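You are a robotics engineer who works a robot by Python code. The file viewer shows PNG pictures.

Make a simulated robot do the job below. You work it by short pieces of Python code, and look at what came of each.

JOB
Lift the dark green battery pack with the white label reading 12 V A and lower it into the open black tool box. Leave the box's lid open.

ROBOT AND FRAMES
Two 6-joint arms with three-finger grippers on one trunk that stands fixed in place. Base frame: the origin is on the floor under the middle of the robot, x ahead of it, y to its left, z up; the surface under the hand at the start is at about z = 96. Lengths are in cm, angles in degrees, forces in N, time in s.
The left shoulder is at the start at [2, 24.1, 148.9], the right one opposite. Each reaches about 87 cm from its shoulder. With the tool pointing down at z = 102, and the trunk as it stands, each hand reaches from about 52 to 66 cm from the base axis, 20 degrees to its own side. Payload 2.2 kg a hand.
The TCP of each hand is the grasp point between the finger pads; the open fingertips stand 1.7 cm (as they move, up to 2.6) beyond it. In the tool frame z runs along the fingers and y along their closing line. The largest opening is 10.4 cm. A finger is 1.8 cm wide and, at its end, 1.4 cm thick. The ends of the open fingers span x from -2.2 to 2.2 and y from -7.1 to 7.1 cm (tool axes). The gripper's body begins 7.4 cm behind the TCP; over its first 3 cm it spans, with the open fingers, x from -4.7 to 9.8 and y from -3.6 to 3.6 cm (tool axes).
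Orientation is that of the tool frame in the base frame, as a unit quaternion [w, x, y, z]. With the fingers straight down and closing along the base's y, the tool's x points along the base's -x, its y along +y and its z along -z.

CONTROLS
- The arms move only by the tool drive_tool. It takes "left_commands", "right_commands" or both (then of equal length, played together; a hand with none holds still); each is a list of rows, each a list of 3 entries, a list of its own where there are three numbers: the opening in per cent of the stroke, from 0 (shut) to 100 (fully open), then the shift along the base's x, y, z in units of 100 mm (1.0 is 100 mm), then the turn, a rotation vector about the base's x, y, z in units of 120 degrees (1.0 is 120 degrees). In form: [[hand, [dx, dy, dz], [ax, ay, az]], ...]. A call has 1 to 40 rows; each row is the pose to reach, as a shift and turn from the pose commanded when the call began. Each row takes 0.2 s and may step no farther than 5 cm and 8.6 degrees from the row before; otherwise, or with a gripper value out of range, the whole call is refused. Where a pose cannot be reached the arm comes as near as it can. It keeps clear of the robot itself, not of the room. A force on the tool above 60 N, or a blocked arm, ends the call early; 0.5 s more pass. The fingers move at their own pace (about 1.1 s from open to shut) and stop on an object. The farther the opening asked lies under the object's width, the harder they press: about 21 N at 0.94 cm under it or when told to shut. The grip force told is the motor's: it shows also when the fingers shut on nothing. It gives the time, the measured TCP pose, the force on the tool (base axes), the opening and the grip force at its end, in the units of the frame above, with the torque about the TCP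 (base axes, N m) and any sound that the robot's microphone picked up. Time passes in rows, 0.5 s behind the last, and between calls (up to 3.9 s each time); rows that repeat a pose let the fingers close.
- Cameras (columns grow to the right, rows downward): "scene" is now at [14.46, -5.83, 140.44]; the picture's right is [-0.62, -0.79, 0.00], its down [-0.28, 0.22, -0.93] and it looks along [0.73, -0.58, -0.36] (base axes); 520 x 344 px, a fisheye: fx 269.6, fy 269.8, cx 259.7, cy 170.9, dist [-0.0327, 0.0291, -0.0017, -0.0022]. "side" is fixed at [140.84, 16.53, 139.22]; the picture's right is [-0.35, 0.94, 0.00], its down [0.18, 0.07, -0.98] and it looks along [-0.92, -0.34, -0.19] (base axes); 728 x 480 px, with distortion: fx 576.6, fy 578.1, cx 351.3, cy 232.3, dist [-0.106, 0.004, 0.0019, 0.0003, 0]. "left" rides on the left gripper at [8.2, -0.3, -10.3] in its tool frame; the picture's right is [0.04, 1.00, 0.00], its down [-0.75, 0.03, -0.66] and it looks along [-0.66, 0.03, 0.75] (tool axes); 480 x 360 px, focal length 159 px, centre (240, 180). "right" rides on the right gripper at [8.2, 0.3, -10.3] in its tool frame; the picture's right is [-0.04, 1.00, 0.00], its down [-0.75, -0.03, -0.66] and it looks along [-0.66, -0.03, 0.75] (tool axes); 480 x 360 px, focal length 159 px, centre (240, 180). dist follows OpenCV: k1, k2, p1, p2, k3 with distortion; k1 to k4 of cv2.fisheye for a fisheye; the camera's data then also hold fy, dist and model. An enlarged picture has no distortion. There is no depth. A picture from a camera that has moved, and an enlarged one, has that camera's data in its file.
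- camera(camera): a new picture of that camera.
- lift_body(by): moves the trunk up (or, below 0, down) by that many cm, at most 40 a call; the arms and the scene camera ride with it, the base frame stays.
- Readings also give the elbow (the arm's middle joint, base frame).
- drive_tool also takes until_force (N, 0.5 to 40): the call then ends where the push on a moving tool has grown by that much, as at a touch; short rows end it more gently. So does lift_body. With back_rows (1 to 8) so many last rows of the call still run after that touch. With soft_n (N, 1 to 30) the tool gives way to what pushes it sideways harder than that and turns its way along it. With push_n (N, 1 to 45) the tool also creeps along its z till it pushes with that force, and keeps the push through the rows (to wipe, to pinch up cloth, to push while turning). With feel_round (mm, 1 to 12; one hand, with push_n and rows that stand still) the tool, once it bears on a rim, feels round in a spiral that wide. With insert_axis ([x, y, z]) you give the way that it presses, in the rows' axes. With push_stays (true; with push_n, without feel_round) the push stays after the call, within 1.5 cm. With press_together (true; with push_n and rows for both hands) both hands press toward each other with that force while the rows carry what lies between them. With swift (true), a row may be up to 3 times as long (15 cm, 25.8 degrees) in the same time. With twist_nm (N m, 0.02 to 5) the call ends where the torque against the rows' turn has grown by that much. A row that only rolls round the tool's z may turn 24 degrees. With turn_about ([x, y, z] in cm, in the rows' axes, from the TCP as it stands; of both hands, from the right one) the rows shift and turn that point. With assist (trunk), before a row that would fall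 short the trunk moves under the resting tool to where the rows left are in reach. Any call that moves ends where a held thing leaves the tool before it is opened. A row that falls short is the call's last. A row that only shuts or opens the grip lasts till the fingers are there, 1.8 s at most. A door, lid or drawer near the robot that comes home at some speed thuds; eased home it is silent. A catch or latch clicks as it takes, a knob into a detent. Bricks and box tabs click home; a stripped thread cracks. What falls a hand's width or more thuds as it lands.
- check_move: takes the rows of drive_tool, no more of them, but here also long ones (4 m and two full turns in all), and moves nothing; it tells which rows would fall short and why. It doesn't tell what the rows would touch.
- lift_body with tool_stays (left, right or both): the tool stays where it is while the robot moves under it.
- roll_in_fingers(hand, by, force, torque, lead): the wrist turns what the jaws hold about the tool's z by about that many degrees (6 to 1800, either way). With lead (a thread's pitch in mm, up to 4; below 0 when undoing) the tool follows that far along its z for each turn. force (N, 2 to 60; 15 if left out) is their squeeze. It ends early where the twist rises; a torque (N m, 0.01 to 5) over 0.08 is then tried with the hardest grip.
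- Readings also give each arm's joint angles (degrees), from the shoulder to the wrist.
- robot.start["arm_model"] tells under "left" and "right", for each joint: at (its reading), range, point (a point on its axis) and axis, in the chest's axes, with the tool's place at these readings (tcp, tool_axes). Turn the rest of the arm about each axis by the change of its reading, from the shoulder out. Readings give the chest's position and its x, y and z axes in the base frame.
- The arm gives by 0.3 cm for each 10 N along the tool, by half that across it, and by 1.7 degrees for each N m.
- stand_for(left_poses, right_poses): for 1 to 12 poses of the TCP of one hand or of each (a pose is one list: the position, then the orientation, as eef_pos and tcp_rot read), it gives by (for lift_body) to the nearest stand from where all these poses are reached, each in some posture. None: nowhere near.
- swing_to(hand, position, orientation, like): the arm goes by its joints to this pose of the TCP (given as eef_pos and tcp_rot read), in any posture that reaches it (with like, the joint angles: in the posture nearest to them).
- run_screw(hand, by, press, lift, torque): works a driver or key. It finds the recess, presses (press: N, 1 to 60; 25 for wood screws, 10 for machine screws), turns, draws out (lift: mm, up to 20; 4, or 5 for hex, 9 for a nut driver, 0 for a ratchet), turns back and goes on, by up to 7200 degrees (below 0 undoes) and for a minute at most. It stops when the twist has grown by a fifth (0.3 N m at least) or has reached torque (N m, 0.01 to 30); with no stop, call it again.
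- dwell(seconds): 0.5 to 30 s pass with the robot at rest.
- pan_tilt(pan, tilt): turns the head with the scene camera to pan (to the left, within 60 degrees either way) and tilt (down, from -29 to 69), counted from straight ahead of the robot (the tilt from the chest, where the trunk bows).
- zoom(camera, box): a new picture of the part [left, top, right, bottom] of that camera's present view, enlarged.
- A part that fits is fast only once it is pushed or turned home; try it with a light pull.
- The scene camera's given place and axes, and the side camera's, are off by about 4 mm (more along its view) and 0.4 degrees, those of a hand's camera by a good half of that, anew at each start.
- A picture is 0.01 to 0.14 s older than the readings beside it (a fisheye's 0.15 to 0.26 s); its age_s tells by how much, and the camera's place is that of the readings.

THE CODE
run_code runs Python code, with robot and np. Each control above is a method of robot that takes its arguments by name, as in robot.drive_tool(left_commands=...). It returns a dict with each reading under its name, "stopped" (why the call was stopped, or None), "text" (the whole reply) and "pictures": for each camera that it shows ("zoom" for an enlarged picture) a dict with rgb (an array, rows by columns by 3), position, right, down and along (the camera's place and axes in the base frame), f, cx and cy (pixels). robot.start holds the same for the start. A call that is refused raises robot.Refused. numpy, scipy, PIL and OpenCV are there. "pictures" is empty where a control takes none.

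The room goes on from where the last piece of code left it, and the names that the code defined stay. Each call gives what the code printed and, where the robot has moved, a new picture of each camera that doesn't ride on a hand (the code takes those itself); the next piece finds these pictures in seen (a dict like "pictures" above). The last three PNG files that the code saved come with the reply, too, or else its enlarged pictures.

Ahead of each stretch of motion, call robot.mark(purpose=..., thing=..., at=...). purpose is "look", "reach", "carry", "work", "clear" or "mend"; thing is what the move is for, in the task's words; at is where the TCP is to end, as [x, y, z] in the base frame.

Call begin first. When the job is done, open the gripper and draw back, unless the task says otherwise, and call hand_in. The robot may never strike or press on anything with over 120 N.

Request:
begin()

```text
The code runs in /workdir/runs/start0.
t: 0.0
left_eef_pos: [61.32, 24.07, 119.94]
left_tcp_rot: [0.0, 0.0, 1.0, 0.0]
left_force: [-0.2, 0.7, -0.2]
left_torque: [0.02, 0.01, -0.02]
left_gripper_width: 10.42
left_grasp_force: 0.0
left_joint angles: [53.2, 0.0, 0.0, 61.8, 0.0, -114.9, 0.0]
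left_elbow: [31.31, 24.3, 130.66]
right_eef_pos: [37.86, -40.67, 139.48]
right_tcp_rot: [0.0, 0.0, 1.0, 0.0]
right_force: [0.3, 0.1, -0.8]
right_torque: [-0.01, -0.02, 0.01]
right_gripper_width: 10.41
right_grasp_force: 0.1
right_joint angles: [-9.4, 136.9, 0.0, 114.1, 131.3, -63.7, 18.1]
right_elbow: [9.05, -47.48, 173.12]
trunk travel left (down, up): [-68.1, 6.1]
chest position: [0.16, -0.1, 148.85]
chest axes: [[1.0, 0.0, -0.0013], [0.0, 1.0, 0.0001], [0.0013, -0.0001, 1.0]]
head pan, tilt: [-38.2, 20.9]
at 0 s; pictures: scene, side
```

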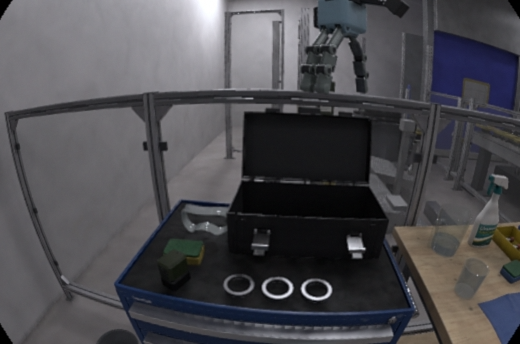

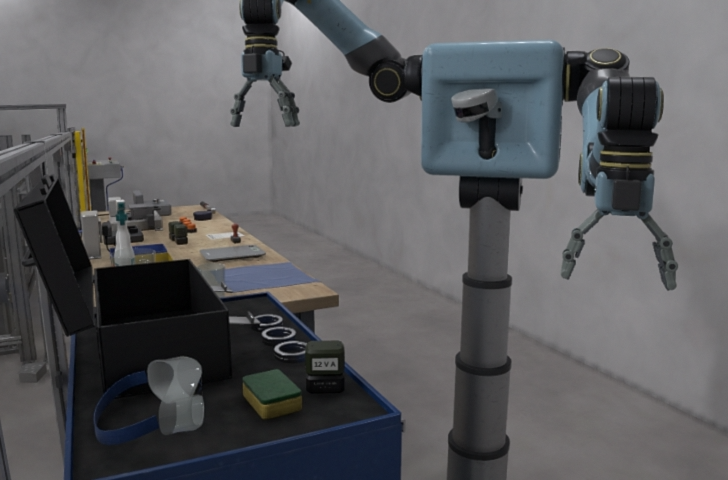

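```python
from PIL import Image
import cv2
print(robot.start.keys())
for k,v in robot.start['pictures'].items():
    print(k,{a:b for a,b in v.items() if a!='rgb'})
print(robot.start['arm_model'])
z1=robot.zoom(camera='side',box=[270,320,390,410])
z2=robot.zoom(camera='scene',box=[135,220,235,300])
z3=robot.zoom(camera='scene',box=[200,90,420,290])
for i,z in enumerate([z1,z2,z3]):
    p=z['pictures']['zoom']
    print({a:b for a,b in p.items() if a!='rgb'},p['rgb'].shape)
    Image.fromarray(p['rgb']).save(f'z{i}.png')
```

```text
dict_keys(['stopped', 'text', 't', 'left_eef_pos', 'left_tcp_rot', 'left_force', 'left_torque', 'left_gripper_width', 'left_grasp_force', 'left_joint angles', 'left_elbow', 'right_eef_pos', 'right_tcp_rot', 'right_force', 'right_torque', 'right_gripper_width', 'right_grasp_force', 'right_joint angles', 'right_elbow', 'trunk travel left (down, up)', 'chest position', 'chest axes', 'head pan, tilt', 'pictures', 'arm_model'])
scene {'position': array([ 14.46,  -5.83, 140.44]), 'right': array([-6.184e-01, -7.858e-01,  2.000e-04]), 'down': array([-0.2802,  0.2203, -0.9343]), 'along': array([ 0.7342, -0.5779, -0.3565]), 'f': 269.6, 'cx': 259.7, 'cy': 170.9, 'fy': 269.8, 'dist': array([-0.0327,  0.0291, -0.0017, -0.0022]), 'model': 'fisheye', 'age_s': 0.223}
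right {'position': array([ 29.56, -40.37, 149.87]), 'right': array([0.0394, 0.9992, 0.0012]), 'down': array([ 0.7549, -0.0306,  0.6552]), 'along': array([ 0.6547, -0.0249, -0.7555]), 'f': 159.2, 'cx': 240.0, 'cy': 180.0, 'age_s': 0.039}
left {'position': array([ 53.16,  23.7 , 130.46]), 'right': array([-3.940e-02,  9.992e-01,  6.000e-04]), 'down': array([0.7528, 0.0293, 0.6576]), 'along': array([ 0.6571,  0.0264, -0.7534]), 'f': 159.2, 'cx': 240.0, 'cy': 180.0, 'age_s': 0.05}
side {'position': array([140.84,  16.53, 139.22]), 'right': array([-0.3452,  0.9385,  0.    ]), 'down': array([ 0.1813,  0.0667, -0.9812]), 'along': array([-0.9208, -0.3387, -0.1932]), 'f': 576.6, 'cx': 351.3, 'cy': 232.3, 'fy': 578.1, 'dist': array([-0.106 ,  0.004 ,  0.0019,  0.0003,  0.    ]), 'model': 'radial', 'age_s': 0.074}
{'left': {'at': [53.16, -0.02, 0.0, 61.8, -0.04, -114.91, -0.04], 'range': [[-66.0, 170.0], [-23.0, 147.0], [0.0, 0.0], [2.0, 144.0], [-164.0, 164.0], [-115.0, 115.0], [-172.0, 172.0]], 'point': [[1.94, 17.04, 0.02], [1.94, 24.13, 0.02], [10.18, 24.13, -6.15], [31.24, 24.12, -18.11], [41.71, 24.12, -16.58], [61.24, 24.12, -7.48], [61.25, 24.12, -12.98]], 'axis': [[0.0, -1.0, 0.0001], [0.5992, 0.0001, 0.8006], [0.0, 0.0, 0.0], [-0.0002, -1.0, 0.0003], [-0.9064, 0.0001, -0.4224], [0.0, -1.0, -0.0003], [-0.0013, -0.0003, 1.0]], 'slides': [False, False, False, False, False, False, False], 'tcp': [61.27, 24.12, -28.7], 'tool_axes': [[-1.0, 0.0007, -0.0013], [0.0007, 1.0, 0.0003], [0.0013, 0.0003, -1.0]]}, 'right': {'at': [-9.36, 136.92, 0.0, 114.05, 131.26, -63.68, 18.08], 'range': [[-66.0, 170.0], [-23.0, 147.0], [0.0, 0.0], [2.0, 144.0], [-164.0, 164.0], [-115.0, 115.0], [-172.0, 172.0]], 'point': [[1.94, -17.01, 0.03], [1.94, -24.1, 0.03], [3.16, -31.14, 7.45], [9.01, -47.54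, 24.27], [19.21, -46.62, 21.59], [37.58, -40.62, 12.07], [37.59, -40.62, 6.57]], 'axis': [[0.0, -1.0, 0.0001], [-0.9867, 0.0, 0.1623], [0.0, 0.0, 0.0], [0.1108, 0.7305, 0.6739], [0.8528, 0.2783, -0.4419], [0.3105, -0.9506, 0.0006], [0.0017, -0.0001, -1.0]], 'slides': [False, False, False, False, False, False, False], 'tcp': [37.61, -40.63, -9.15], 'tool_axes': [[-1.0, -0.0002, -0.0017], [-0.0002, 1.0, -0.0001], [0.0017, -0.0001, -1.0]]}}
{'position': array([140.84,  16.53, 139.22]), 'right': array([-0.3452,  0.9385,  0.    ]), 'down': array([ 0.1813,  0.0667, -0.9812]), 'along': array([-0.9208, -0.3387, -0.1932]), 'f': 3017.7, 'cx': 476.9, 'cy': -458.5, 'age_s': 0.074} (479, 728, 3)
{'position': array([ 14.46,  -5.83, 140.44]), 'right': array([-6.184e-01, -7.858e-01,  2.000e-04]), 'down': array([-0.2802,  0.2203, -0.9343]), 'along': array([ 0.7342, -0.5779, -0.3565]), 'f': 1131.4, 'cx': 625.1, 'cy': -168.1, 'age_s': 0.223} (520, 520, 3)
{'position': array([ 14.46,  -5.83, 140.44]), 'right': array([-6.184e-01, -7.858e-01,  2.000e-04]), 'down': array([-0.2802,  0.2203, -0.9343]), 'along': array([ 0.7342, -0.5779, -0.3565]), 'f': 526.3, 'cx': 127.8, 'cy': 208.6, 'age_s': 0.223} (520, 520, 3)
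at 0 s; pictures: z0.png, z1.png, z2.png
```

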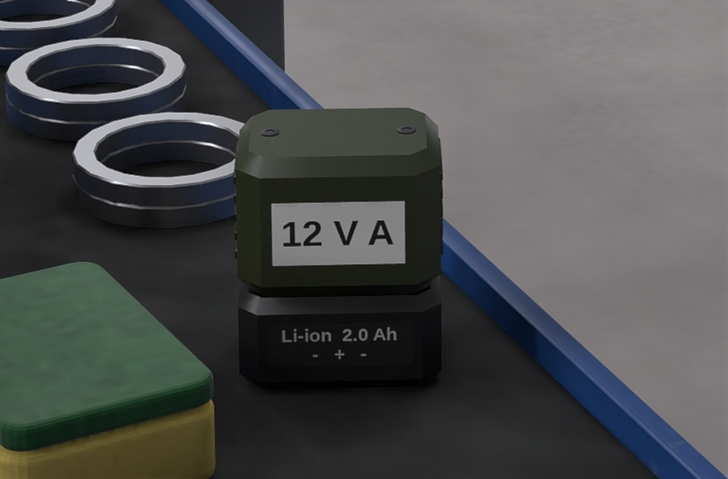

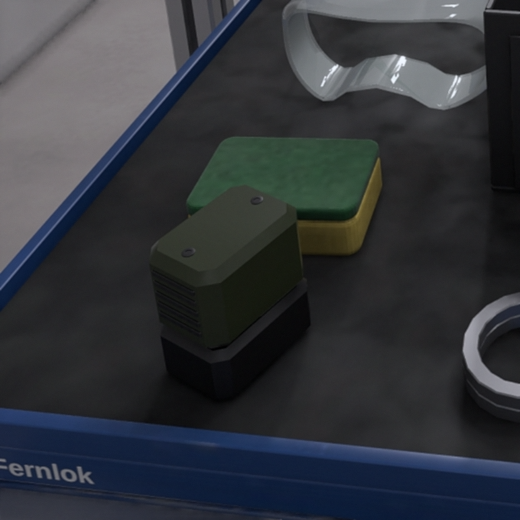

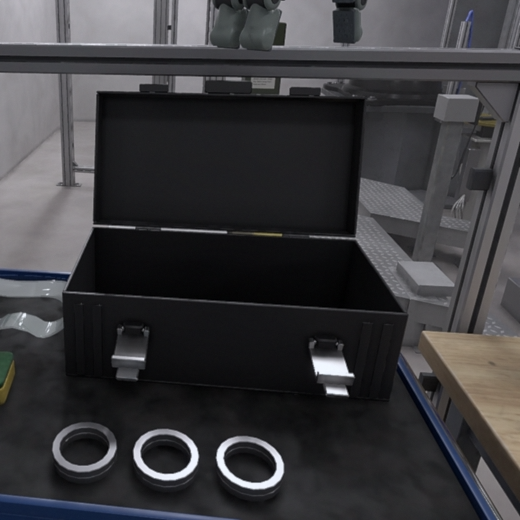

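```python
def ray(p,u,v):
    if 'dist' in p and p.get('model'):
        K=np.array([[p['f'],0,p['cx']],[0,p['fy'],p['cy']],[0,0,1.]])
        pt=np.array([[[u,v]]],float)
        if p['model']=='fisheye': x,y=cv2.fisheye.undistortPoints(pt,K,np.array(p['dist'],float))[0,0]
        else: x,y=cv2.undistortPoints(pt,K,np.array(p['dist'],float))[0,0]
    else:
        x=(u-p['cx'])/p['f'];y=(v-p['cy'])/p['f']
    d=x*np.array(p['right'])+y*np.array(p['down'])+np.array(p['along'])
    return np.array(p['position']),d/np.linalg.norm(d)
def tri(*rs):
    A=np.zeros((3,3));b=np.zeros(3)
    for o,d in rs:
        M=np.eye(3)-np.outer(d,d);A+=M;b+=M@o
    x=np.linalg.solve(A,b)
    return x.round(2),[round(float(np.linalg.norm(np.cross(x-o,d))),2) for o,d in rs]
def onz(r,z):
    o,d=r;return (o+d*(z-o[2])/d[2]).round(2)
P1,P2,P3=[z['pictures']['zoom'] for z in (z1,z2,z3)]
print(tri(ray(P1,270,132),ray(P2,257,200)))
print(tri(ray(P1,406,130),ray(P2,189,252)))
z4=robot.zoom(camera='side',box=[0,170,330,420]);P4=z4['pictures']['zoom']
Image.fromarray((255*(P4['rgb']/255)**0.6).astype('uint8')).save('a.png')
R0=robot.camera(camera='right')['pictures']['right']
Image.fromarray(R0['rgb']).resize((960,720)).save('b.png')
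L0=robot.camera(camera='left')['pictures']['left']
Image.fromarray(L0['rgb']).resize((960,720)).save('c.png')
```

```text
(array([ 61.28, -19.61, 103.72]), [0.14, 0.14])
(array([ 59.7 , -15.77, 103.71]), [0.15, 0.15])
at 0 s; pictures: a.png, b.png, c.png
```

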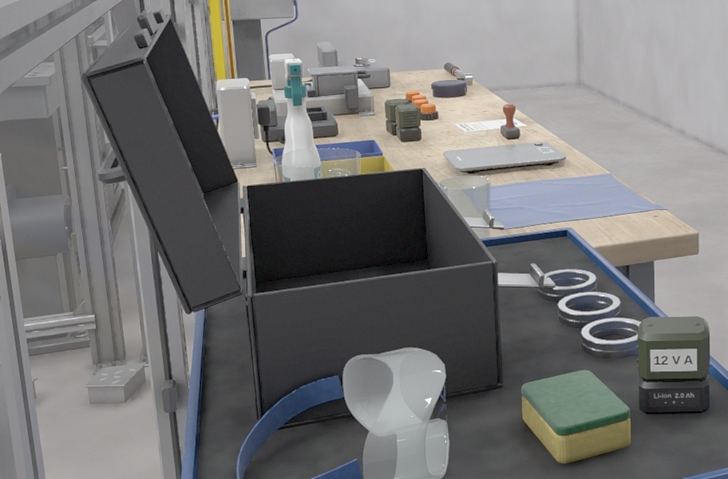

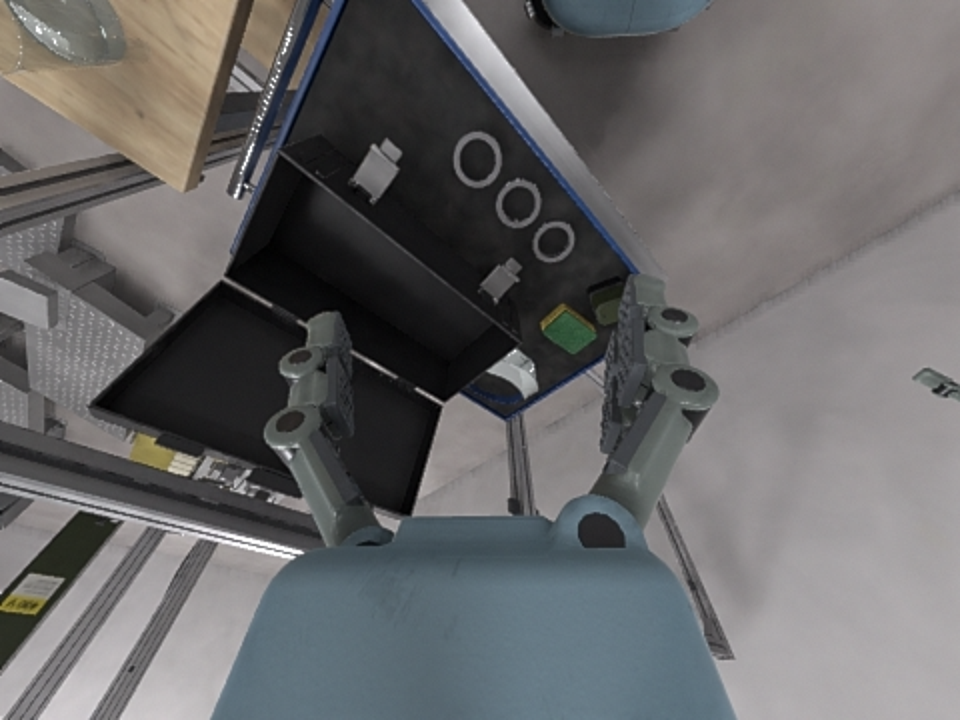

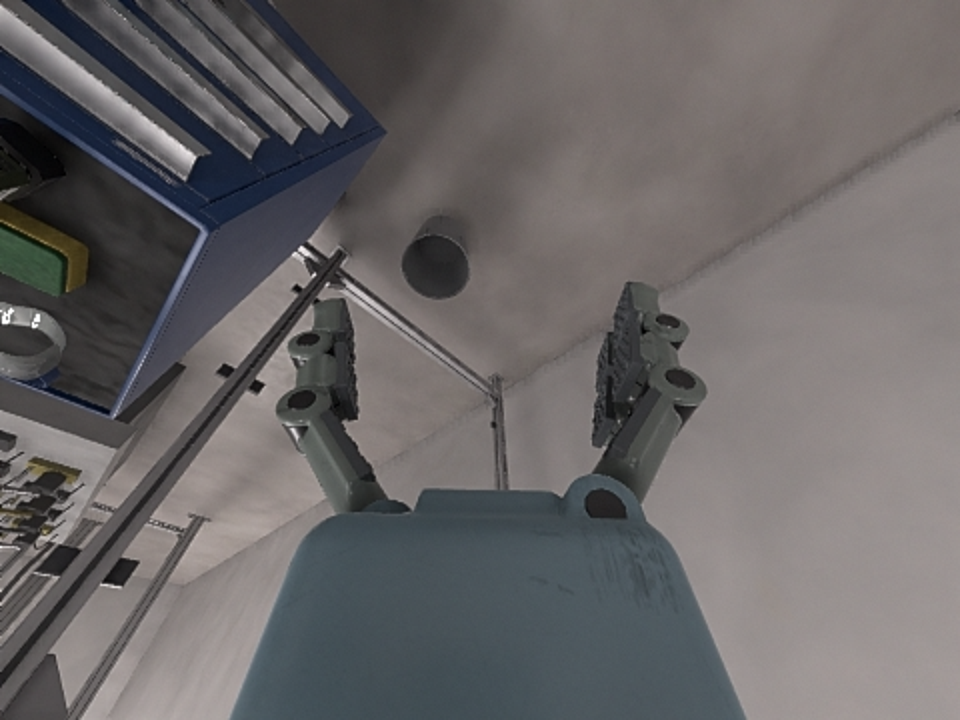

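```python
for n,a,b in [('FL',(64,292),(495,262)),('FR',(407,314),(424,170)),('BL',(94,226),(251,293)),('BR',(356,238),(244,187)),('FLb',(66,375),(501,386)),('lidL',(98,91),(142,54)),('lidR',(364,98),(166,14))]:
    print(n,tri(ray(P3,*a),ray(P4,*b)))
for n,a,b in [('FL',(64,292),(521,343)),('FR',(407,314),(279,151)),('BL',(94,226),(444,401)),('BR',(356,238),(226,275))]:
    print(n,tri(ray(P3,*a),ray(R0,b[0]/2,b[1]/2)))
def sv(p,n,g=0.6):
    Image.fromarray((255*(p['rgb']/255)**g).astype('uint8')).save(n)
P5=robot.zoom(camera='side',box=[150,205,210,255])['pictures']['zoom'];sv(P5,'a.png')
P6=robot.zoom(camera='scene',box=[150,243,200,293])['pictures']['zoom'];sv(P6,'b.png',0.5)
P7=robot.zoom(camera='right',box=[100,55,280,215])['pictures']['zoom'];sv(P7,'c.png',0.5)
```

```text
FL (array([ 62.89, -34.09, 108.36]), [0.16, 0.16])
FR (array([ 35.07, -61.75, 108.18]), [0.25, 0.25])
BL (array([ 77.1 , -48.37, 108.56]), [0.16, 0.16])
BR (array([ 49.45, -76.15, 108.36]), [0.34, 0.34])
FLb (array([ 63.  , -33.9 ,  96.33]), [0.07, 0.07])
lidL (array([ 81.27, -52.63, 128.59]), [0.01, 0.01])
lidR (array([ 53.8 , -80.37, 128.27]), [0.04, 0.04])
FL (array([ 62.84, -34.54, 108.06]), [0.45, 0.45])
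FR (array([ 34.74, -62.42, 108.26]), [0.52, 0.52])
BL (array([ 76.9 , -48.94, 108.17]), [0.69, 0.69])
BR (array([ 48.62, -75.88, 108.96]), [0.58, 0.58])
at 0 s; pictures: a.png, b.png, c.png
```

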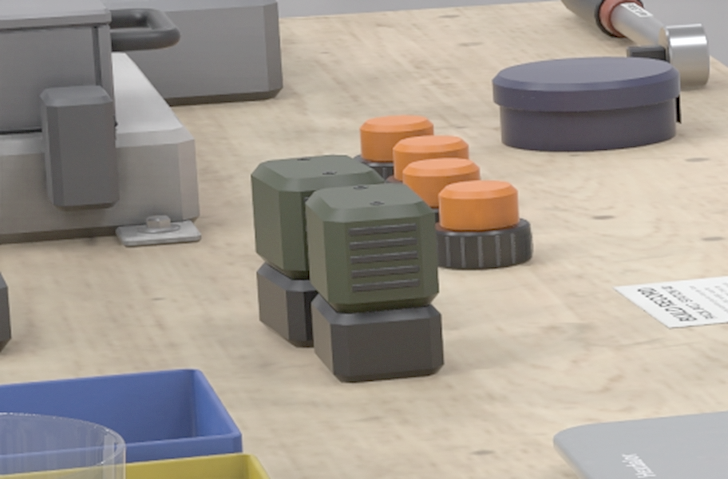

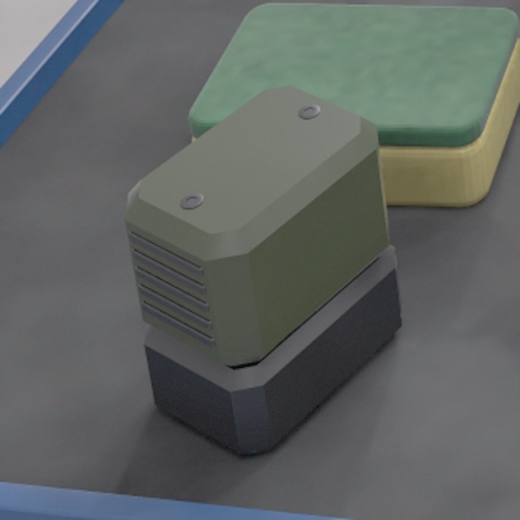

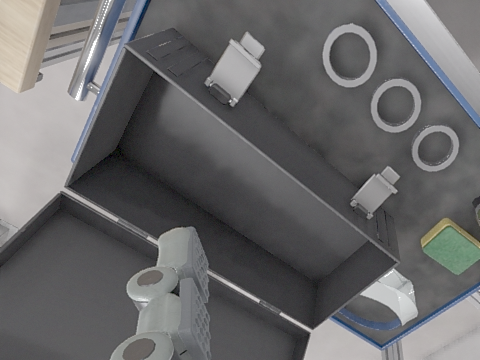

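```python
from scipy.spatial.transform import Rotation as Rot
s1=tri(ray(P1,270,132),ray(P6,309,112));s2=tri(ray(P1,406,130),ray(P6,191,201));print(s1,s2)
pts=np.array([onz(ray(P6,*q),103.7) for q in [(139,183),(139,201),(208,234),(236,230),(361,134),(361,117),(297,87),(274,89)]])
print(pts,pts.mean(0))
pts2=np.array([onz(ray(P1,*q),103.7) for q in [(248,150),(263,156),(416,153),(428,147),(426,116),(408,108),(263,111),(250,117)]])
print(pts2,pts2.mean(0))
print([onz(ray(P6,*q),96.2) for q in [(158,412),(240,455),(268,452),(400,330)]])
print([onz(ray(P1,*q),96.2) for q in [(262,389),(420,386)]])
def quat(yaw):
    r=Rot.from_euler('z',yaw,degrees=True)*Rot.from_quat([0,1,0,0]);q=r.as_quat();return [q[3],q[0],q[1],q[2]]
for pl in ([56,-55,102],[52,-59,102],[49,-61,102]):
    print(pl,robot.stand_for(right_poses=[[60.5,-17.7,101.7]+quat(-68),[60.5,-17.7,118]+quat(-68),pl+quat(-45),pl[:2]+[118]+quat(-45)])['text'])
p0=np.array(robot.start['right_eef_pos'])
def row(p,yaw,op,p0,y0=0): return [op,list((np.array(p)-p0)/10),[0,0,(yaw-y0)/120]]
print(robot.check_move(right_commands=[row([60.5,-17.7,112],-68,80,p0),row([60.5,-17.7,101.7],-68,80,p0),row([60.5,-17.7,119],-68,80,p0),row([53,-58,119],-45,80,p0),row([53,-58,102],-45,80,p0)])['text'])
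```

```text
(array([ 61.29, -19.6 , 103.71]), [0.13, 0.13]) (array([ 59.73, -15.74, 103.72]), [0.13, 0.13])
[[ 61.42 -14.99 103.7 ]
 [ 60.71 -14.77 103.7 ]
 [ 58.32 -15.8  103.7 ]
 [ 58.01 -16.44 103.7 ]
 [ 59.59 -20.53 103.7 ]
 [ 60.28 -20.82 103.7 ]
 [ 62.7  -19.88 103.7 ]
 [ 63.03 -19.32 103.7 ]] [ 60.5075  -17.81875 103.7    ]
[[ 62.9  -19.48 103.7 ]
 [ 63.17 -18.87 103.7 ]
 [ 61.37 -14.65 103.7 ]
 [ 60.81 -14.48 103.7 ]
 [ 58.54 -15.42 103.7 ]
 [ 58.12 -16.19 103.7 ]
 [ 59.91 -20.33 103.7 ]
 [ 60.5  -20.51 103.7 ]] [ 60.665   -17.49125 103.7    ]
[array([ 61.11, -14.34,  96.2 ]), array([ 58.21, -15.64,  96.2 ]), array([ 57.83, -16.29,  96.2 ]), array([ 59.75, -20.98,  96.2 ])]
[array([ 63.26, -18.97,  96.2 ]), array([ 61.42, -14.53,  96.2 ])]
[56, -55, 102] by: None
[52, -59, 102] by: None
[49, -61, 102] by: None
right hand would fall short: row 1, 2, 3, 4, 5 (row 1: joint 2 at its end (1 is at the shoulder); short by 37.0 cm and 59.0 degrees; another posture of the arm reaches the last pose; with assist the robot looks for a place from which the rows are in reach)
at 0 s; pictures: scene, side
```

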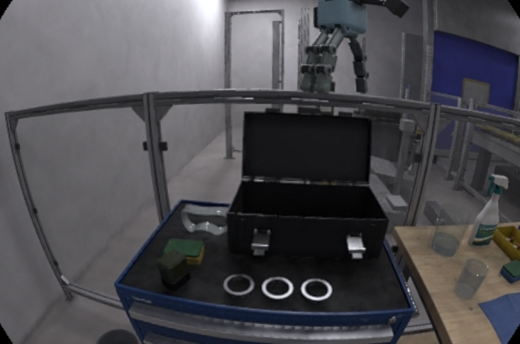

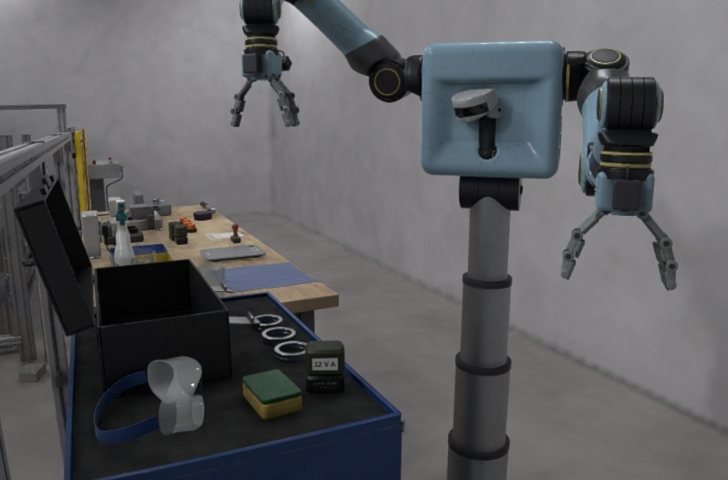

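```python
from scipy.optimize import least_squares
M=robot.start['arm_model']['right']
AT=np.array(M['at']);RG=np.array(M['range']);PT=np.array(M['point']);AX=np.array(M['axis'])
CH=np.array(robot.start['chest position']);CA=np.array(robot.start['chest axes']).T
IDX=[0,1,3,4,5,6]
def rod(a,t):
    a=a/np.linalg.norm(a);K=np.array([[0,-a[2],a[1]],[a[2],0,-a[0]],[-a[1],a[0],0]])
    return np.eye(3)+np.sin(t)*K+(1-np.cos(t))*K@K
def fk(q,dz=0,full=False):
    R=np.eye(3);t=np.zeros(3);js=[]
    for i in IDX:
        js.append(R@PT[i]+t)
        Ri=rod(AX[i],np.radians(q[i]-AT[i]));ti=PT[i]-Ri@PT[i]
        t=R@ti+t;R=R@Ri
    c=CH+[0,0,dz]
    p=CA@(R@np.array(M['tcp'])+t)+c;Rt=CA@R@np.array(M['tool_axes']).T
    if full: return p,Rt,[CA@j+c for j in js]
    return p,Rt
def ex(x):
    q=np.zeros(7);q[IDX]=x;return q
def ik(p,R,q0,dz=0):
    def f(x):
        a,b=fk(ex(x),dz)
        return np.r_[a-p,20*cv2.Rodrigues(b@R.T)[0].ravel()]
    lo,hi=RG[IDX,0],RG[IDX,1]
    s=least_squares(f,np.clip(np.array(q0)[IDX],lo+.01,hi-.01),bounds=(lo,hi),max_nfev=60)
    return ex(s.x),np.linalg.norm(s.fun)
RD=np.diag([-1.,1,-1])
def RY(y): return Rot.from_euler('z',y,degrees=True).as_matrix()@RD
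rng=np.random.default_rng(0)
def allik(p,R,dz,n=20):
    out=[]
    for _ in range(n):
        q,e=ik(np.array(p),R,rng.uniform(RG[:,0],RG[:,1]),dz)
        if e<0.05 and not any(np.abs(q-o).max()<2 for o in out): out.append(q)
    return [o.round(0).tolist() for o in out]
print(fk(AT))
for dz in (6,0,-10,-20,-30):
    print('dz',dz)
    for n,p,y in [('grasp',[60.5,-17.7,101.7],-68),('up',[60.5,-17.7,118],-68),('over',[53,-58,118],-45),('in',[53,-58,102],-45)]:
        print('  ',n,allik(p,RY(y),dz))
```

```text
(array([ 37.758105, -40.729085, 139.647044]), array([[-1.00000221e+00, -2.00130000e-04,  4.00000000e-04],
       [-1.99830000e-04,  1.00000001e+00,  0.00000000e+00],
       [-4.00020000e-04,  2.60000000e-07, -1.00000222e+00]]))
dz 6
   grasp []
   up [[47.0, -7.0, 0.0, 57.0, -5.0, -105.0, 72.0]]
   over [[46.0, 35.0, 0.0, 46.0, 24.0, -98.0, 21.0], [46.0, 35.0, 0.0, 46.0, -156.0, 98.0, -159.0]]
   in []
dz 0
   grasp [[47.0, -6.0, 0.0, 39.0, -4.0, -86.0, 73.0]]
   up [[50.0, -7.0, 0.0, 63.0, -5.0, -113.0, 72.0]]
   over [[49.0, 37.0, 0.0, 53.0, 25.0, -106.0, 23.0], [49.0, 37.0, 0.0, 53.0, -155.0, 106.0, -157.0]]
   in [[57.0, 31.0, 0.0, 12.0, 17.0, -73.0, 13.0], [57.0, 31.0, 0.0, 12.0, -163.0, 73.0, -167.0]]
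dz -10
   grasp [[47.0, -7.0, 0.0, 57.0, -5.0, -104.0, 72.0]]
   up []
   over [[-57.0, 142.0, 0.0, 56.0, 158.0, -63.0, 22.0], [-57.0, 142.0, 0.0, 56.0, -22.0, 63.0, -158.0]]
   in [[46.0, 35.0, 0.0, 46.0, 24.0, -98.0, 21.0], [46.0, 35.0, 0.0, 46.0, -156.0, 98.0, -159.0]]
dz -20
   grasp []
   up []
   over [[-48.0, 143.0, 0.0, 52.0, 155.0, -75.0, 22.0], [-48.0, 143.0, 0.0, 52.0, -25.0, 75.0, -158.0]]
   in [[52.0, 38.0, 0.0, 55.0, -156.0, 111.0, -157.0], [-64.0, 142.0, 0.0, 55.0, -19.0, 57.0, -160.0], [52.0, 38.0, 0.0, 55.0, 24.0, -111.0, 23.0], [-64.0, 142.0, 0.0, 55.0, 161.0, -57.0, 20.0]]
dz -30
   grasp []
   up []
   over [[-47.0, 146.0, 0.0, 38.0, -22.0, 90.0, -161.0], [-47.0, 146.0, 0.0, 38.0, 158.0, -90.0, 19.0]]
   in [[-53.0, 142.0, 0.0, 55.0, -24.0, 67.0, -157.0]]
at 0 s; pictures: none, as the robot has not moved
```

```python
S=robot.start['pictures']
qg,e=ik(np.array([60.5,-17.7,113]),RY(-68),[47,-6,0,50,-4,-100,73]);print(qg.round(1),e)
a=fk(AT)[0];b=fk(qg)[0]
for s in np.linspace(0,1,15):
    q=AT+(qg-AT)*s;p,R,js=fk(q,full=True)
    u=(b-a)/np.linalg.norm(b-a);t=np.clip((p-a)@u,0,np.linalg.norm(b-a))
    print(round(s,2),p.round(1),R[:,2].round(2),'elbow',js[2].round(0),'wrist',js[4].round(0),'off',np.linalg.norm(p-a-t*u).round(1))
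for ps in ([[60.5,-17.7,101.7]+quat(-68)],[[60.5,-17.7,113]+quat(-68)],[[60.5,-17.7,116]+quat(-68)],[[53,-58,117]+quat(-45)],[[53,-58,102]+quat(-45)],[[51,-57,102]+quat(-45)]):
    print(ps[0][:3],robot.stand_for(right_poses=ps)['text'])
```

```text
[  47.8   -7.     0.    58.5   -4.9 -106.4   71.8] 1.5888218580782548e-14
0.0 [ 37.8 -40.7 139.6] [ 0.  0. -1.] elbow [  9. -48. 173.] wrist [ 38. -41. 161.] off 0.0
0.07 [ 39.7 -45.2 140.3] [ 0.11  0.   -0.99] elbow [  7. -52. 169.] wrist [ 37. -45. 161.] off 4.9
0.14 [ 41.2 -49.7 140. ] [ 0.21 -0.   -0.98] elbow [  5. -55. 164.] wrist [ 37. -50. 161.] off 9.6
0.21 [ 42.5 -53.9 138.8] [ 0.29 -0.01 -0.96] elbow [  5. -57. 159.] wrist [ 36. -54. 159.] off 14.0
0.29 [ 43.7 -57.4 136.5] [ 0.35 -0.02 -0.94] elbow [  5. -58. 153.] wrist [ 36. -57. 156.] off 18.0
0.36 [ 45.  -59.9 133.2] [ 0.38 -0.04 -0.92] elbow [  6. -58. 147.] wrist [ 37. -59. 153.] off 21.4
0.43 [ 46.4 -61.  129.2] [ 0.39 -0.04 -0.92] elbow [  7. -57. 141.] wrist [ 38. -60. 149.] off 24.4
0.5 [ 48.2 -60.7 124.8] [ 0.38 -0.04 -0.92] elbow [ 10. -55. 136.] wrist [ 40. -60. 144.] off 26.6
0.57 [ 50.3 -58.6 120.3] [ 0.35 -0.02 -0.94] elbow [ 13. -52. 132.] wrist [ 43. -58. 140.] off 27.6
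0.64 [ 52.6 -54.7 116.3] [ 0.31  0.   -0.95] elbow [ 16. -48. 128.] wrist [ 46. -55. 136.] off 27.1
0.71 [ 55.  -49.3 113. ] [ 0.25  0.03 -0.97] elbow [ 19. -43. 126.] wrist [ 50. -50. 134.] off 24.8
0.79 [ 57.3 -42.6 110.9] [ 0.18  0.05 -0.98] elbow [ 23. -38. 125.] wrist [ 53. -44. 132.] off 20.8
0.86 [ 59.1 -34.8 110.2] [ 0.11  0.05 -0.99] elbow [ 26. -32. 125.] wrist [ 57. -36. 131.] off 15.2
0.93 [ 60.3 -26.4 110.9] [ 0.05  0.04 -1.  ] elbow [ 28. -26. 126.] wrist [ 59. -27. 132.] off 8.2
1.0 [ 60.5 -17.7 113. ] [-0. -0. -1.] elbow [ 29. -20. 128.] wrist [ 61. -18. 134.] off 0.0
[60.5, -17.7, 101.7] by: -10.0
[60.5, -17.7, 113] by: 0.0
[60.5, -17.7, 116] by: 0.0
[53, -58, 117] by: -10.0
[53, -58, 102] by: -30.0
[51, -57, 102] by: -30.0
at 0 s; pictures: scene, side
```

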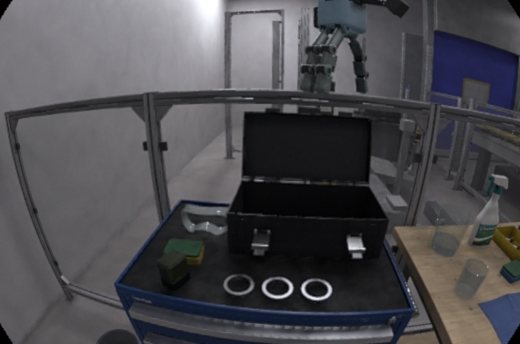

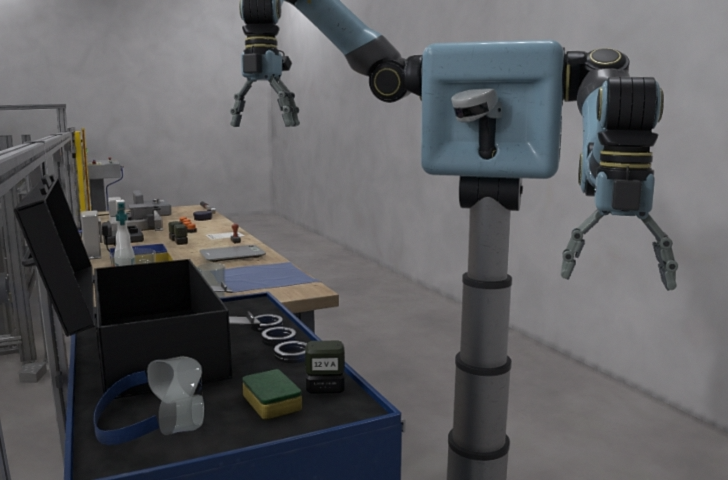

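```python
print('sponge',[onz(ray(P2,*q),99.2) for q in [(188,205),(355,215),(222,138),(380,142)]])
qg,e=ik(np.array([60.5,-17.7,117.5]),RY(-68),[47,-6,0,50,-4,-100,73]);print(qg.round(1),e)
robot.mark(purpose='reach',thing='dark green battery pack labelled 12 V A',at=[60.5,-17.7,101.7])
try:
    r=robot.swing_to(hand='right',position=[60.5,-17.7,117.5],orientation=[float(x) for x in quat(-68)],like=[float(x) for x in qg])
    print(r['text'])
    R1=robot.camera(camera='right')['pictures']['right']
    Image.fromarray((255*(R1['rgb']/255)**0.6).astype('uint8')).resize((960,720)).save('a.png')
except robot.Refused as e: print('refused',e)
```

```text
sponge [array([ 69.1 , -18.34,  99.2 ]), array([ 62.69, -25.18,  99.2 ]), array([ 73.93, -21.96,  99.2 ]), array([ 67.73, -29.21,  99.2 ])]
[  50.1   -7.2    0.    62.3   -5.  -112.6   71.6] 9.559374836295625e-14
t: 4.9
left_eef_pos: [61.29, 24.09, 119.91]
left_tcp_rot: [-0.001, 0.0, 1.0, 0.0]
left_force: [0.6, 0.0, -0.2]
left_torque: [-0.01, 0.0, -0.02]
left_gripper_width: 10.42
left_grasp_force: 0.1
left_joint angles: [53.1, 0.0, 0.0, 61.9, -0.1, -115.0, 0.0]
left_elbow: [31.31, 24.3, 130.66]
right_eef_pos: [60.61, -17.65, 117.41]
right_tcp_rot: [-0.001, 0.559, 0.829, 0.001]
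right_force: [-0.2, 0.0, 0.2]
right_torque: [-0.01, 0.0, -0.01]
right_gripper_width: 10.41
right_grasp_force: 0.1
right_joint angles: [50.4, -7.2, 0.0, 62.0, -5.0, -112.5, 71.6]
right_elbow: [30.28, -20.13, 129.24]
trunk travel left (down, up): [-68.1, 6.1]
chest position: [0.17, -0.06, 148.82]
chest axes: [[1.0, 0.0, -0.0013], [0.0, 1.0, -0.0002], [0.0013, 0.0002, 1.0]]
head pan, tilt: [-38.2, 20.9]
at 5 s; pictures: scene, side, a.png
```

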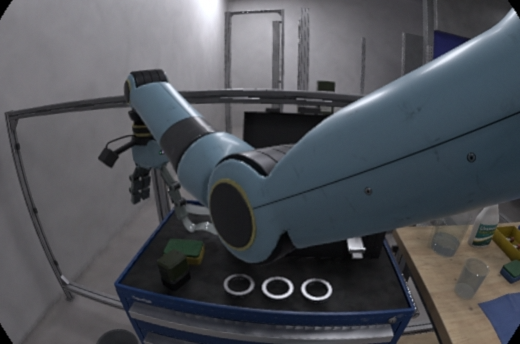

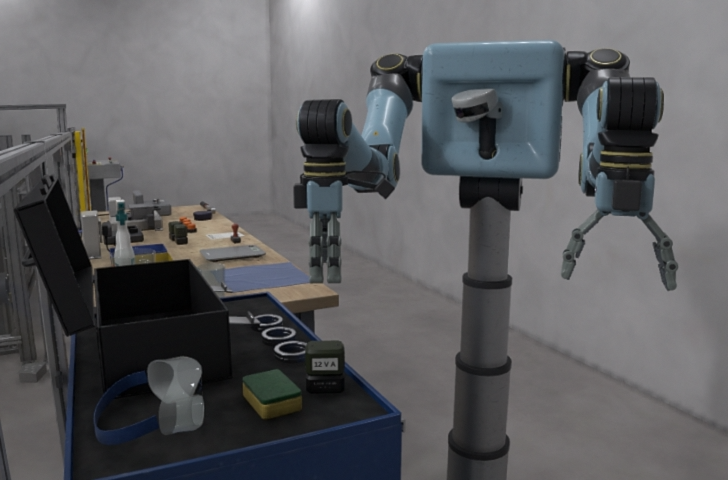

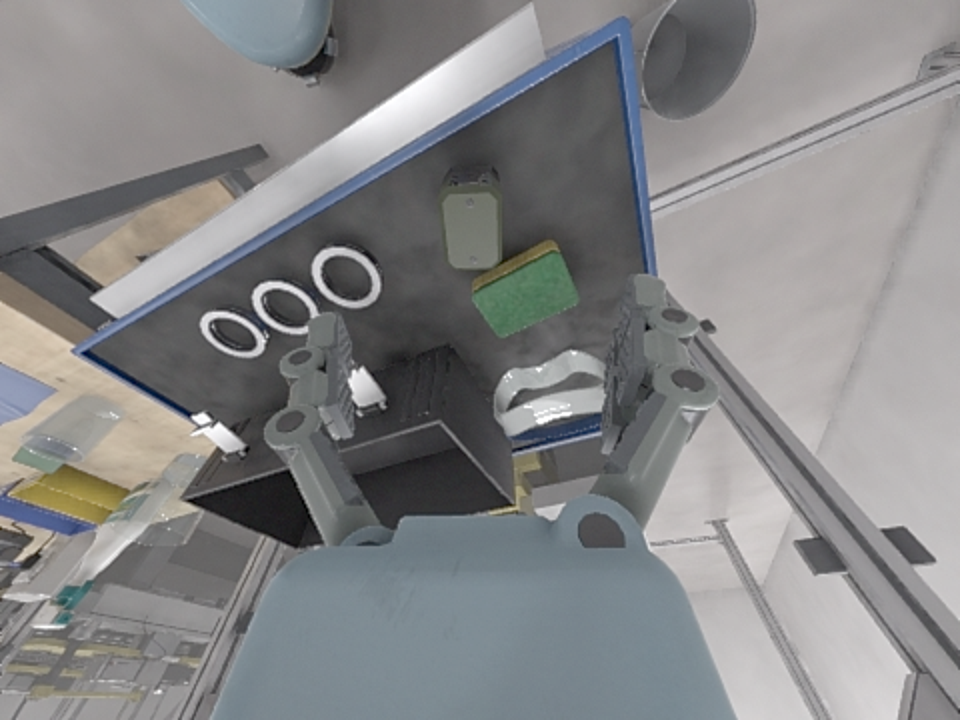

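```python
print(onz(ray(R1,470/2,202/2),103.7),onz(ray(R1,473/2,259/2),103.7))
print('box FL',onz(ray(R1,440/2,421/2),108.3),'FR',onz(ray(R1,185/2,499/2),108.3),'BL',onz(ray(R1,516/2,505/2),108.3))
print('sponge',[onz(ray(R1,a/2,b/2),99.2) for a,b in [(472,295),(557,247)]])
p0=np.array([60.5,-17.7,117.5])
for pl in ([52,-57],[51,-58],[53,-56]):
  for yw in (-68,-90,-45):
    rows=[row([60.5,-17.7,101.7],-68,70,p0,-68),row([60.5,-17.7,114],-68,70,p0,-68),row([60,-24,118],-68,70,p0,-68),row([58.5,-41,118],-68,70,p0,-68),row(pl+[117],yw,70,p0,-68),row(pl+[101.3],yw,70,p0,-68)]
    print(pl,yw,robot.check_move(right_commands=rows)['text'],ik(np.array(pl+[101.3]),RY(yw),[50,30,0,30,20,-80,30])[0].round(0))
P8=robot.zoom(camera='right',box=[190,70,290,170])['pictures']['zoom'];sv(P8,'a.png')
```

```text
[ 59.3 -16.2 103.7] [ 60.82 -20.03 103.7 ]
box FL [ 62.48 -34.59 108.3 ] FR [ 35.44 -61.33 108.3 ] BL [ 76.65 -48.52 108.3 ]
sponge [array([ 62.5, -25.5,  99.2]), array([ 68.18, -18.29,  99.2 ])]
[52, -57] -68 every row is in reach [ 45.  31.   0.  31.  22. -81.  41.]
[52, -57] -90 every row is in reach [ 45.  31.   0.  30.  22. -81.  63.]
[52, -57] -45 every row is in reach [ 45.  31.   0.  31.  22. -81.  18.]
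[51, -58] -68 every row is in reach [ 43.  33.   0.  33.  23. -82.  41.]
[51, -58] -90 every row is in reach [ 43.  33.   0.  33.  23. -82.  63.]
[51, -58] -45 every row is in reach [ 43.  33.   0.  33.  23. -82.  18.]
[53, -56] -68 every row is in reach [ 48.  30.   0.  28.  20. -80.  41.]
[53, -56] -90 every row is in reach [ 48.  30.   0.  28.  20. -80.  63.]
[53, -56] -45 every row is in reach [ 48.  30.   0.  28.  20. -80.  18.]
at 5 s; pictures: scene, side, a.png
```

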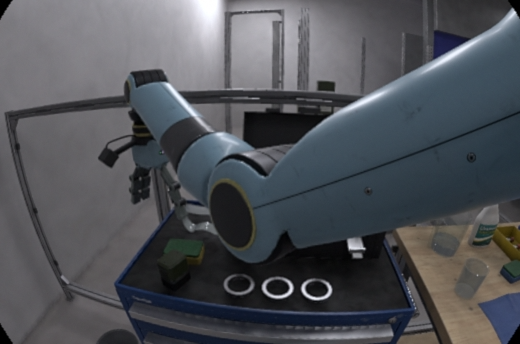

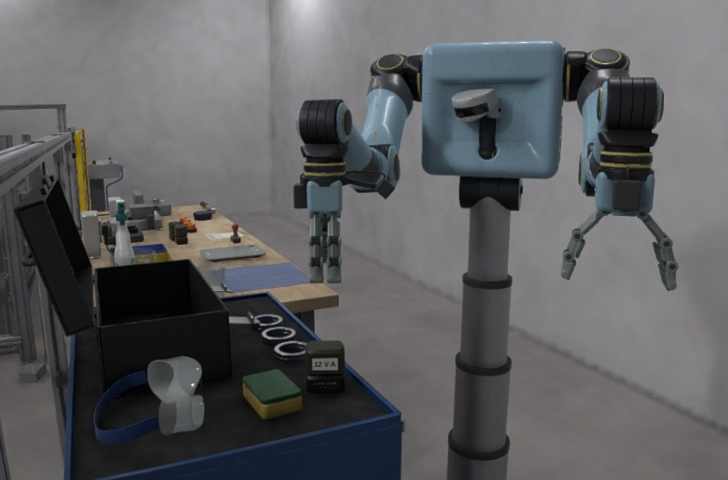

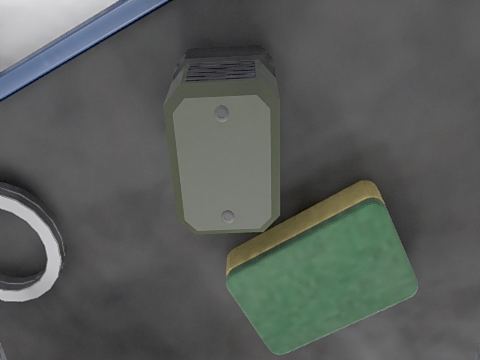

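```python
G=np.array([60.25,-17.9,101.8])
n=9;rows=[]
for i in range(1,n+1):
    s=0.5-0.5*np.cos(np.pi*i/n)
    rows.append([float(100-30*min(1,i/4)),[float(x) for x in (G-p0)*s/10],[0,0,0]])
rows.append([0,rows[-1][1],[0,0,0]])
r=robot.drive_tool(right_commands=rows);print(r['text'])
R2=robot.camera(camera='right')['pictures']['right'];sv(R2,'a.png')
sv(robot.zoom(camera='side',box=[240,270,420,410])['pictures']['zoom'],'b.png')
```

```text
t: 11.7
left_eef_pos: [61.33, 24.06, 119.96]
left_tcp_rot: [-0.001, 0.0, 1.0, 0.0]
left_force: [-0.2, -0.2, 0.4]
left_torque: [-0.01, -0.02, 0.0]
left_gripper_width: 10.42
left_grasp_force: 0.1
left_joint angles: [53.2, 0.0, 0.0, 61.8, 0.0, -115.0, 0.0]
left_elbow: [31.31, 24.3, 130.66]
right_eef_pos: [60.55, -18.25, 102.28]
right_tcp_rot: [0.002, 0.561, 0.828, 0.002]
right_force: [7.1, -3.3, 9.3]
right_torque: [0.13, -0.01, -0.14]
right_gripper_width: 7.47
right_grasp_force: 3.3
right_joint angles: [46.6, -5.7, 0.0, 41.4, -3.9, -87.8, 72.5]
right_elbow: [28.71, -20.65, 127.64]
right joints allow a turn about the tool's z of: [100.0, -240.0]
trunk travel left (down, up): [-68.1, 6.1]
chest position: [0.19, -0.12, 148.83]
chest axes: [[1.0, 0.0, -0.0015], [0.0, 1.0, 0.0002], [0.0015, -0.0002, 1.0]]
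head pan, tilt: [-38.2, 20.9]
at 12 s; pictures: scene, side, a.png, b.png
```

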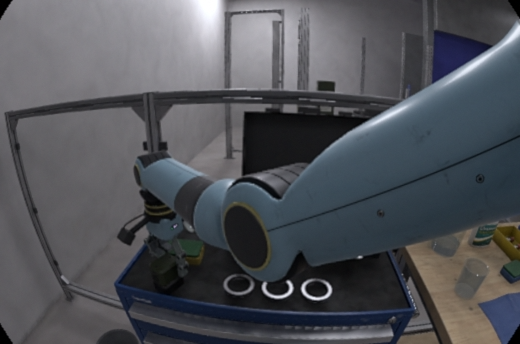

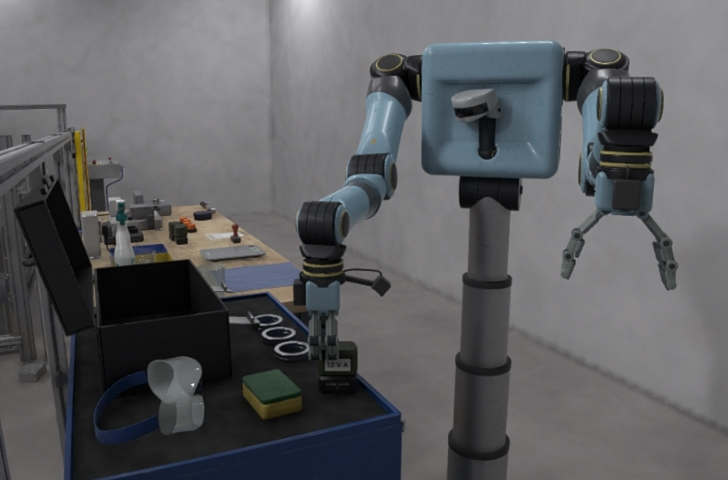

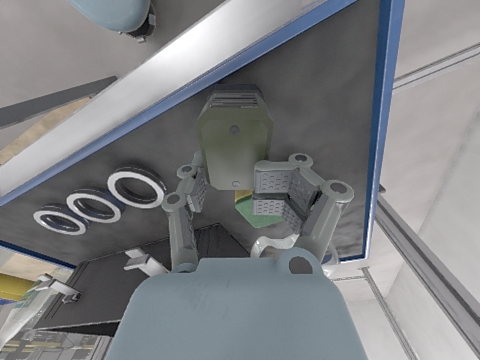

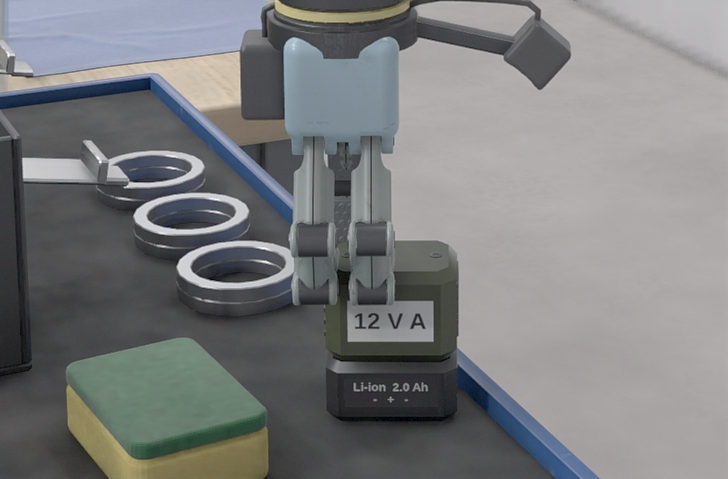

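```python
print(r['stopped'])
Q1=robot.zoom(camera='side',box=[285,315,385,405])['pictures']['zoom'];sv(Q1,'a.png')
Q2=robot.zoom(camera='scene',box=[130,220,210,300])['pictures']['zoom'];sv(Q2,'b.png',0.5)
Q3=robot.zoom(camera='right',box=[155,70,355,270])['pictures']['zoom']
Image.fromarray((255*(Q3['rgb']/255)**0.7).astype('uint8')).resize((960,720),Image.LANCZOS).save('c.png')
```

```text
None
at 12 s; pictures: a.png, b.png, c.png
```

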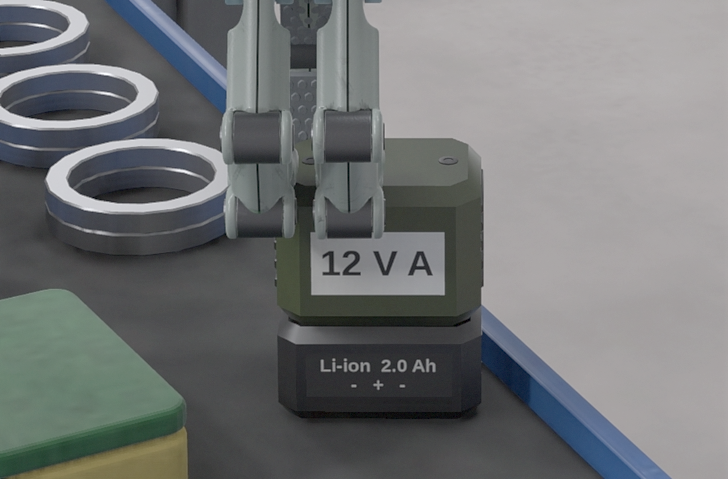

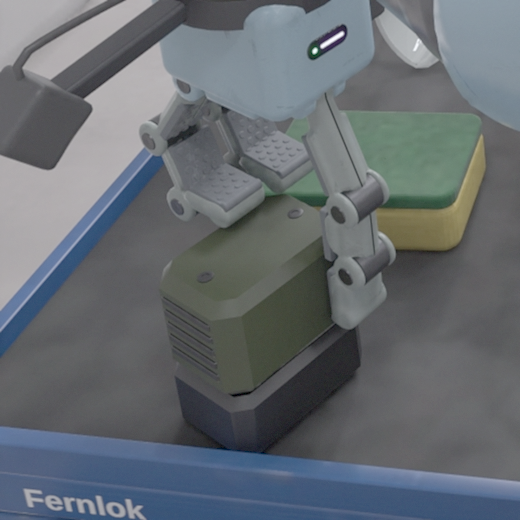

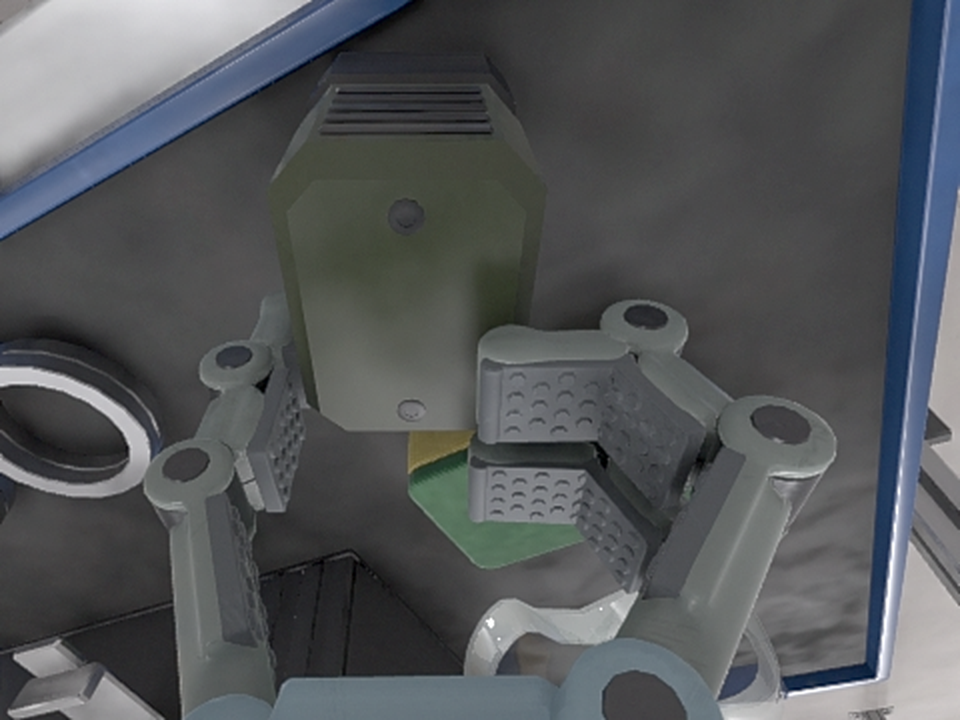

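```python
print(tri(ray(Q1,448,160),ray(Q2,205,277)),tri(ray(Q1,310,160),ray(Q2,295,214)))
print(onz(ray(Q3,406/2,215/2),103.7),onz(ray(Q3,412/2,410/2),103.7))
c=robot.camera(camera='right');print(c['text'])
print({k:v for k,v in c['pictures']['right'].items() if k!='rgb'})
print(rows)
```

```text
(array([ 59.28, -13.67, 103.72]), [0.12, 0.12]) (array([ 60.68, -17.62, 103.7 ]), [0.11, 0.11])
[ 58.84 -14.26 103.7 ] [ 60.28 -18.26 103.7 ]
taken
{'position': array([ 57.81, -10.52, 112.57]), 'right': array([0.9427, 0.3337, 0.0047]), 'down': array([ 0.2486, -0.7117,  0.657 ]), 'along': array([ 0.2226, -0.6182, -0.7538]), 'f': 159.2, 'cx': 240.0, 'cy': 180.0, 'age_s': 0.041}
[[92.5, [-0.0007538422401761446, -0.0006030737921409136, -0.04734129268306189], [0, 0, 0]], [85.0, [-0.002924444461012775, -0.0023395555688102117, -0.1836551121516023], [0, 0, 0]], [77.5, [-0.006249999999999999, -0.004999999999999981, -0.39249999999999996], [0, 0, 0]], [70.0, [-0.01032939777916337, -0.008263518223330667, -0.6486861805314598], [0, 0, 0]], [70.0, [-0.014670602220836628, -0.01173648177666926, -0.9213138194685404], [0, 0, 0]], [70.0, [-0.018749999999999996, -0.014999999999999944, -1.1775], [0, 0, 0]], [70.0, [-0.022075555538987223, -0.017660444431189717, -1.386344887848398], [0, 0, 0]], [70.0, [-0.024246157759823854, -0.019396926207859017, -1.5226587073169384], [0, 0, 0]], [70.0, [-0.025, -0.019999999999999928, -1.5700000000000003], [0, 0, 0]], [0, [-0.025, -0.019999999999999928, -1.5700000000000003], [0, 0, 0]]]
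at 12 s; pictures: none, as the robot has not moved
```

```python
robot.mark(purpose='mend',thing='dark green battery pack labelled 12 V A',at=[59.7,-16.1,108.5])
rows=[[100,[0,0,0.15],[0,0,0]],[100,[0,0,0.35],[0,0,0]],[100,[0,0,0.53],[0,0,0]],[100,[-0.025,0.08,0.64],[0,0,-1/120]],[100,[-0.055,0.18,0.67],[0,0,-2/120]]]
r=robot.drive_tool(right_commands=rows);print(r['text'])
def look():
    global Q1,Q2,Q3
    Q1=robot.zoom(camera='side',box=[270,295,400,405])['pictures']['zoom'];sv(Q1,'a.png')
    Q2=robot.zoom(camera='scene',box=[120,205,215,300])['pictures']['zoom'];sv(Q2,'b.png',0.5)
    Q3=robot.zoom(camera='right',box=[130,60,360,280])['pictures']['zoom']
    Image.fromarray((255*(Q3['rgb']/255)**0.7).astype('uint8')).resize((960,720),Image.LANCZOS).save('c.png')
look()
```

```text
t: 13.3
left_eef_pos: [61.33, 24.04, 119.97]
left_tcp_rot: [-0.001, 0.0, 1.0, 0.0]
left_force: [-0.3, 0.7, 0.7]
left_torque: [-0.04, 0.03, 0.0]
left_gripper_width: 10.42
left_grasp_force: 0.0
left_joint angles: [53.2, -0.1, 0.0, 61.8, -0.1, -115.0, 0.0]
left_elbow: [31.31, 24.3, 130.66]
right_eef_pos: [59.73, -15.9, 108.48]
right_tcp_rot: [0.001, 0.573, 0.82, -0.002]
right_force: [0.1, 0.5, -0.6]
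right_torque: [0.01, 0.0, -0.03]
right_gripper_width: 10.38
right_grasp_force: 0.1
right_joint angles: [44.8, -8.6, 0.0, 55.6, -6.4, -100.6, 74.7]
right_elbow: [28.12, -18.82, 127.18]
right joints allow a turn about the tool's z of: [90.0, -240.0]
trunk travel left (down, up): [-68.1, 6.1]
chest position: [0.18, -0.1, 148.82]
chest axes: [[1.0, 0.0, -0.0014], [0.0, 1.0, 0.0001], [0.0014, -0.0001, 1.0]]
head pan, tilt: [-38.2, 20.9]
at 13 s; pictures: scene, side, a.png, b.png, c.png
```

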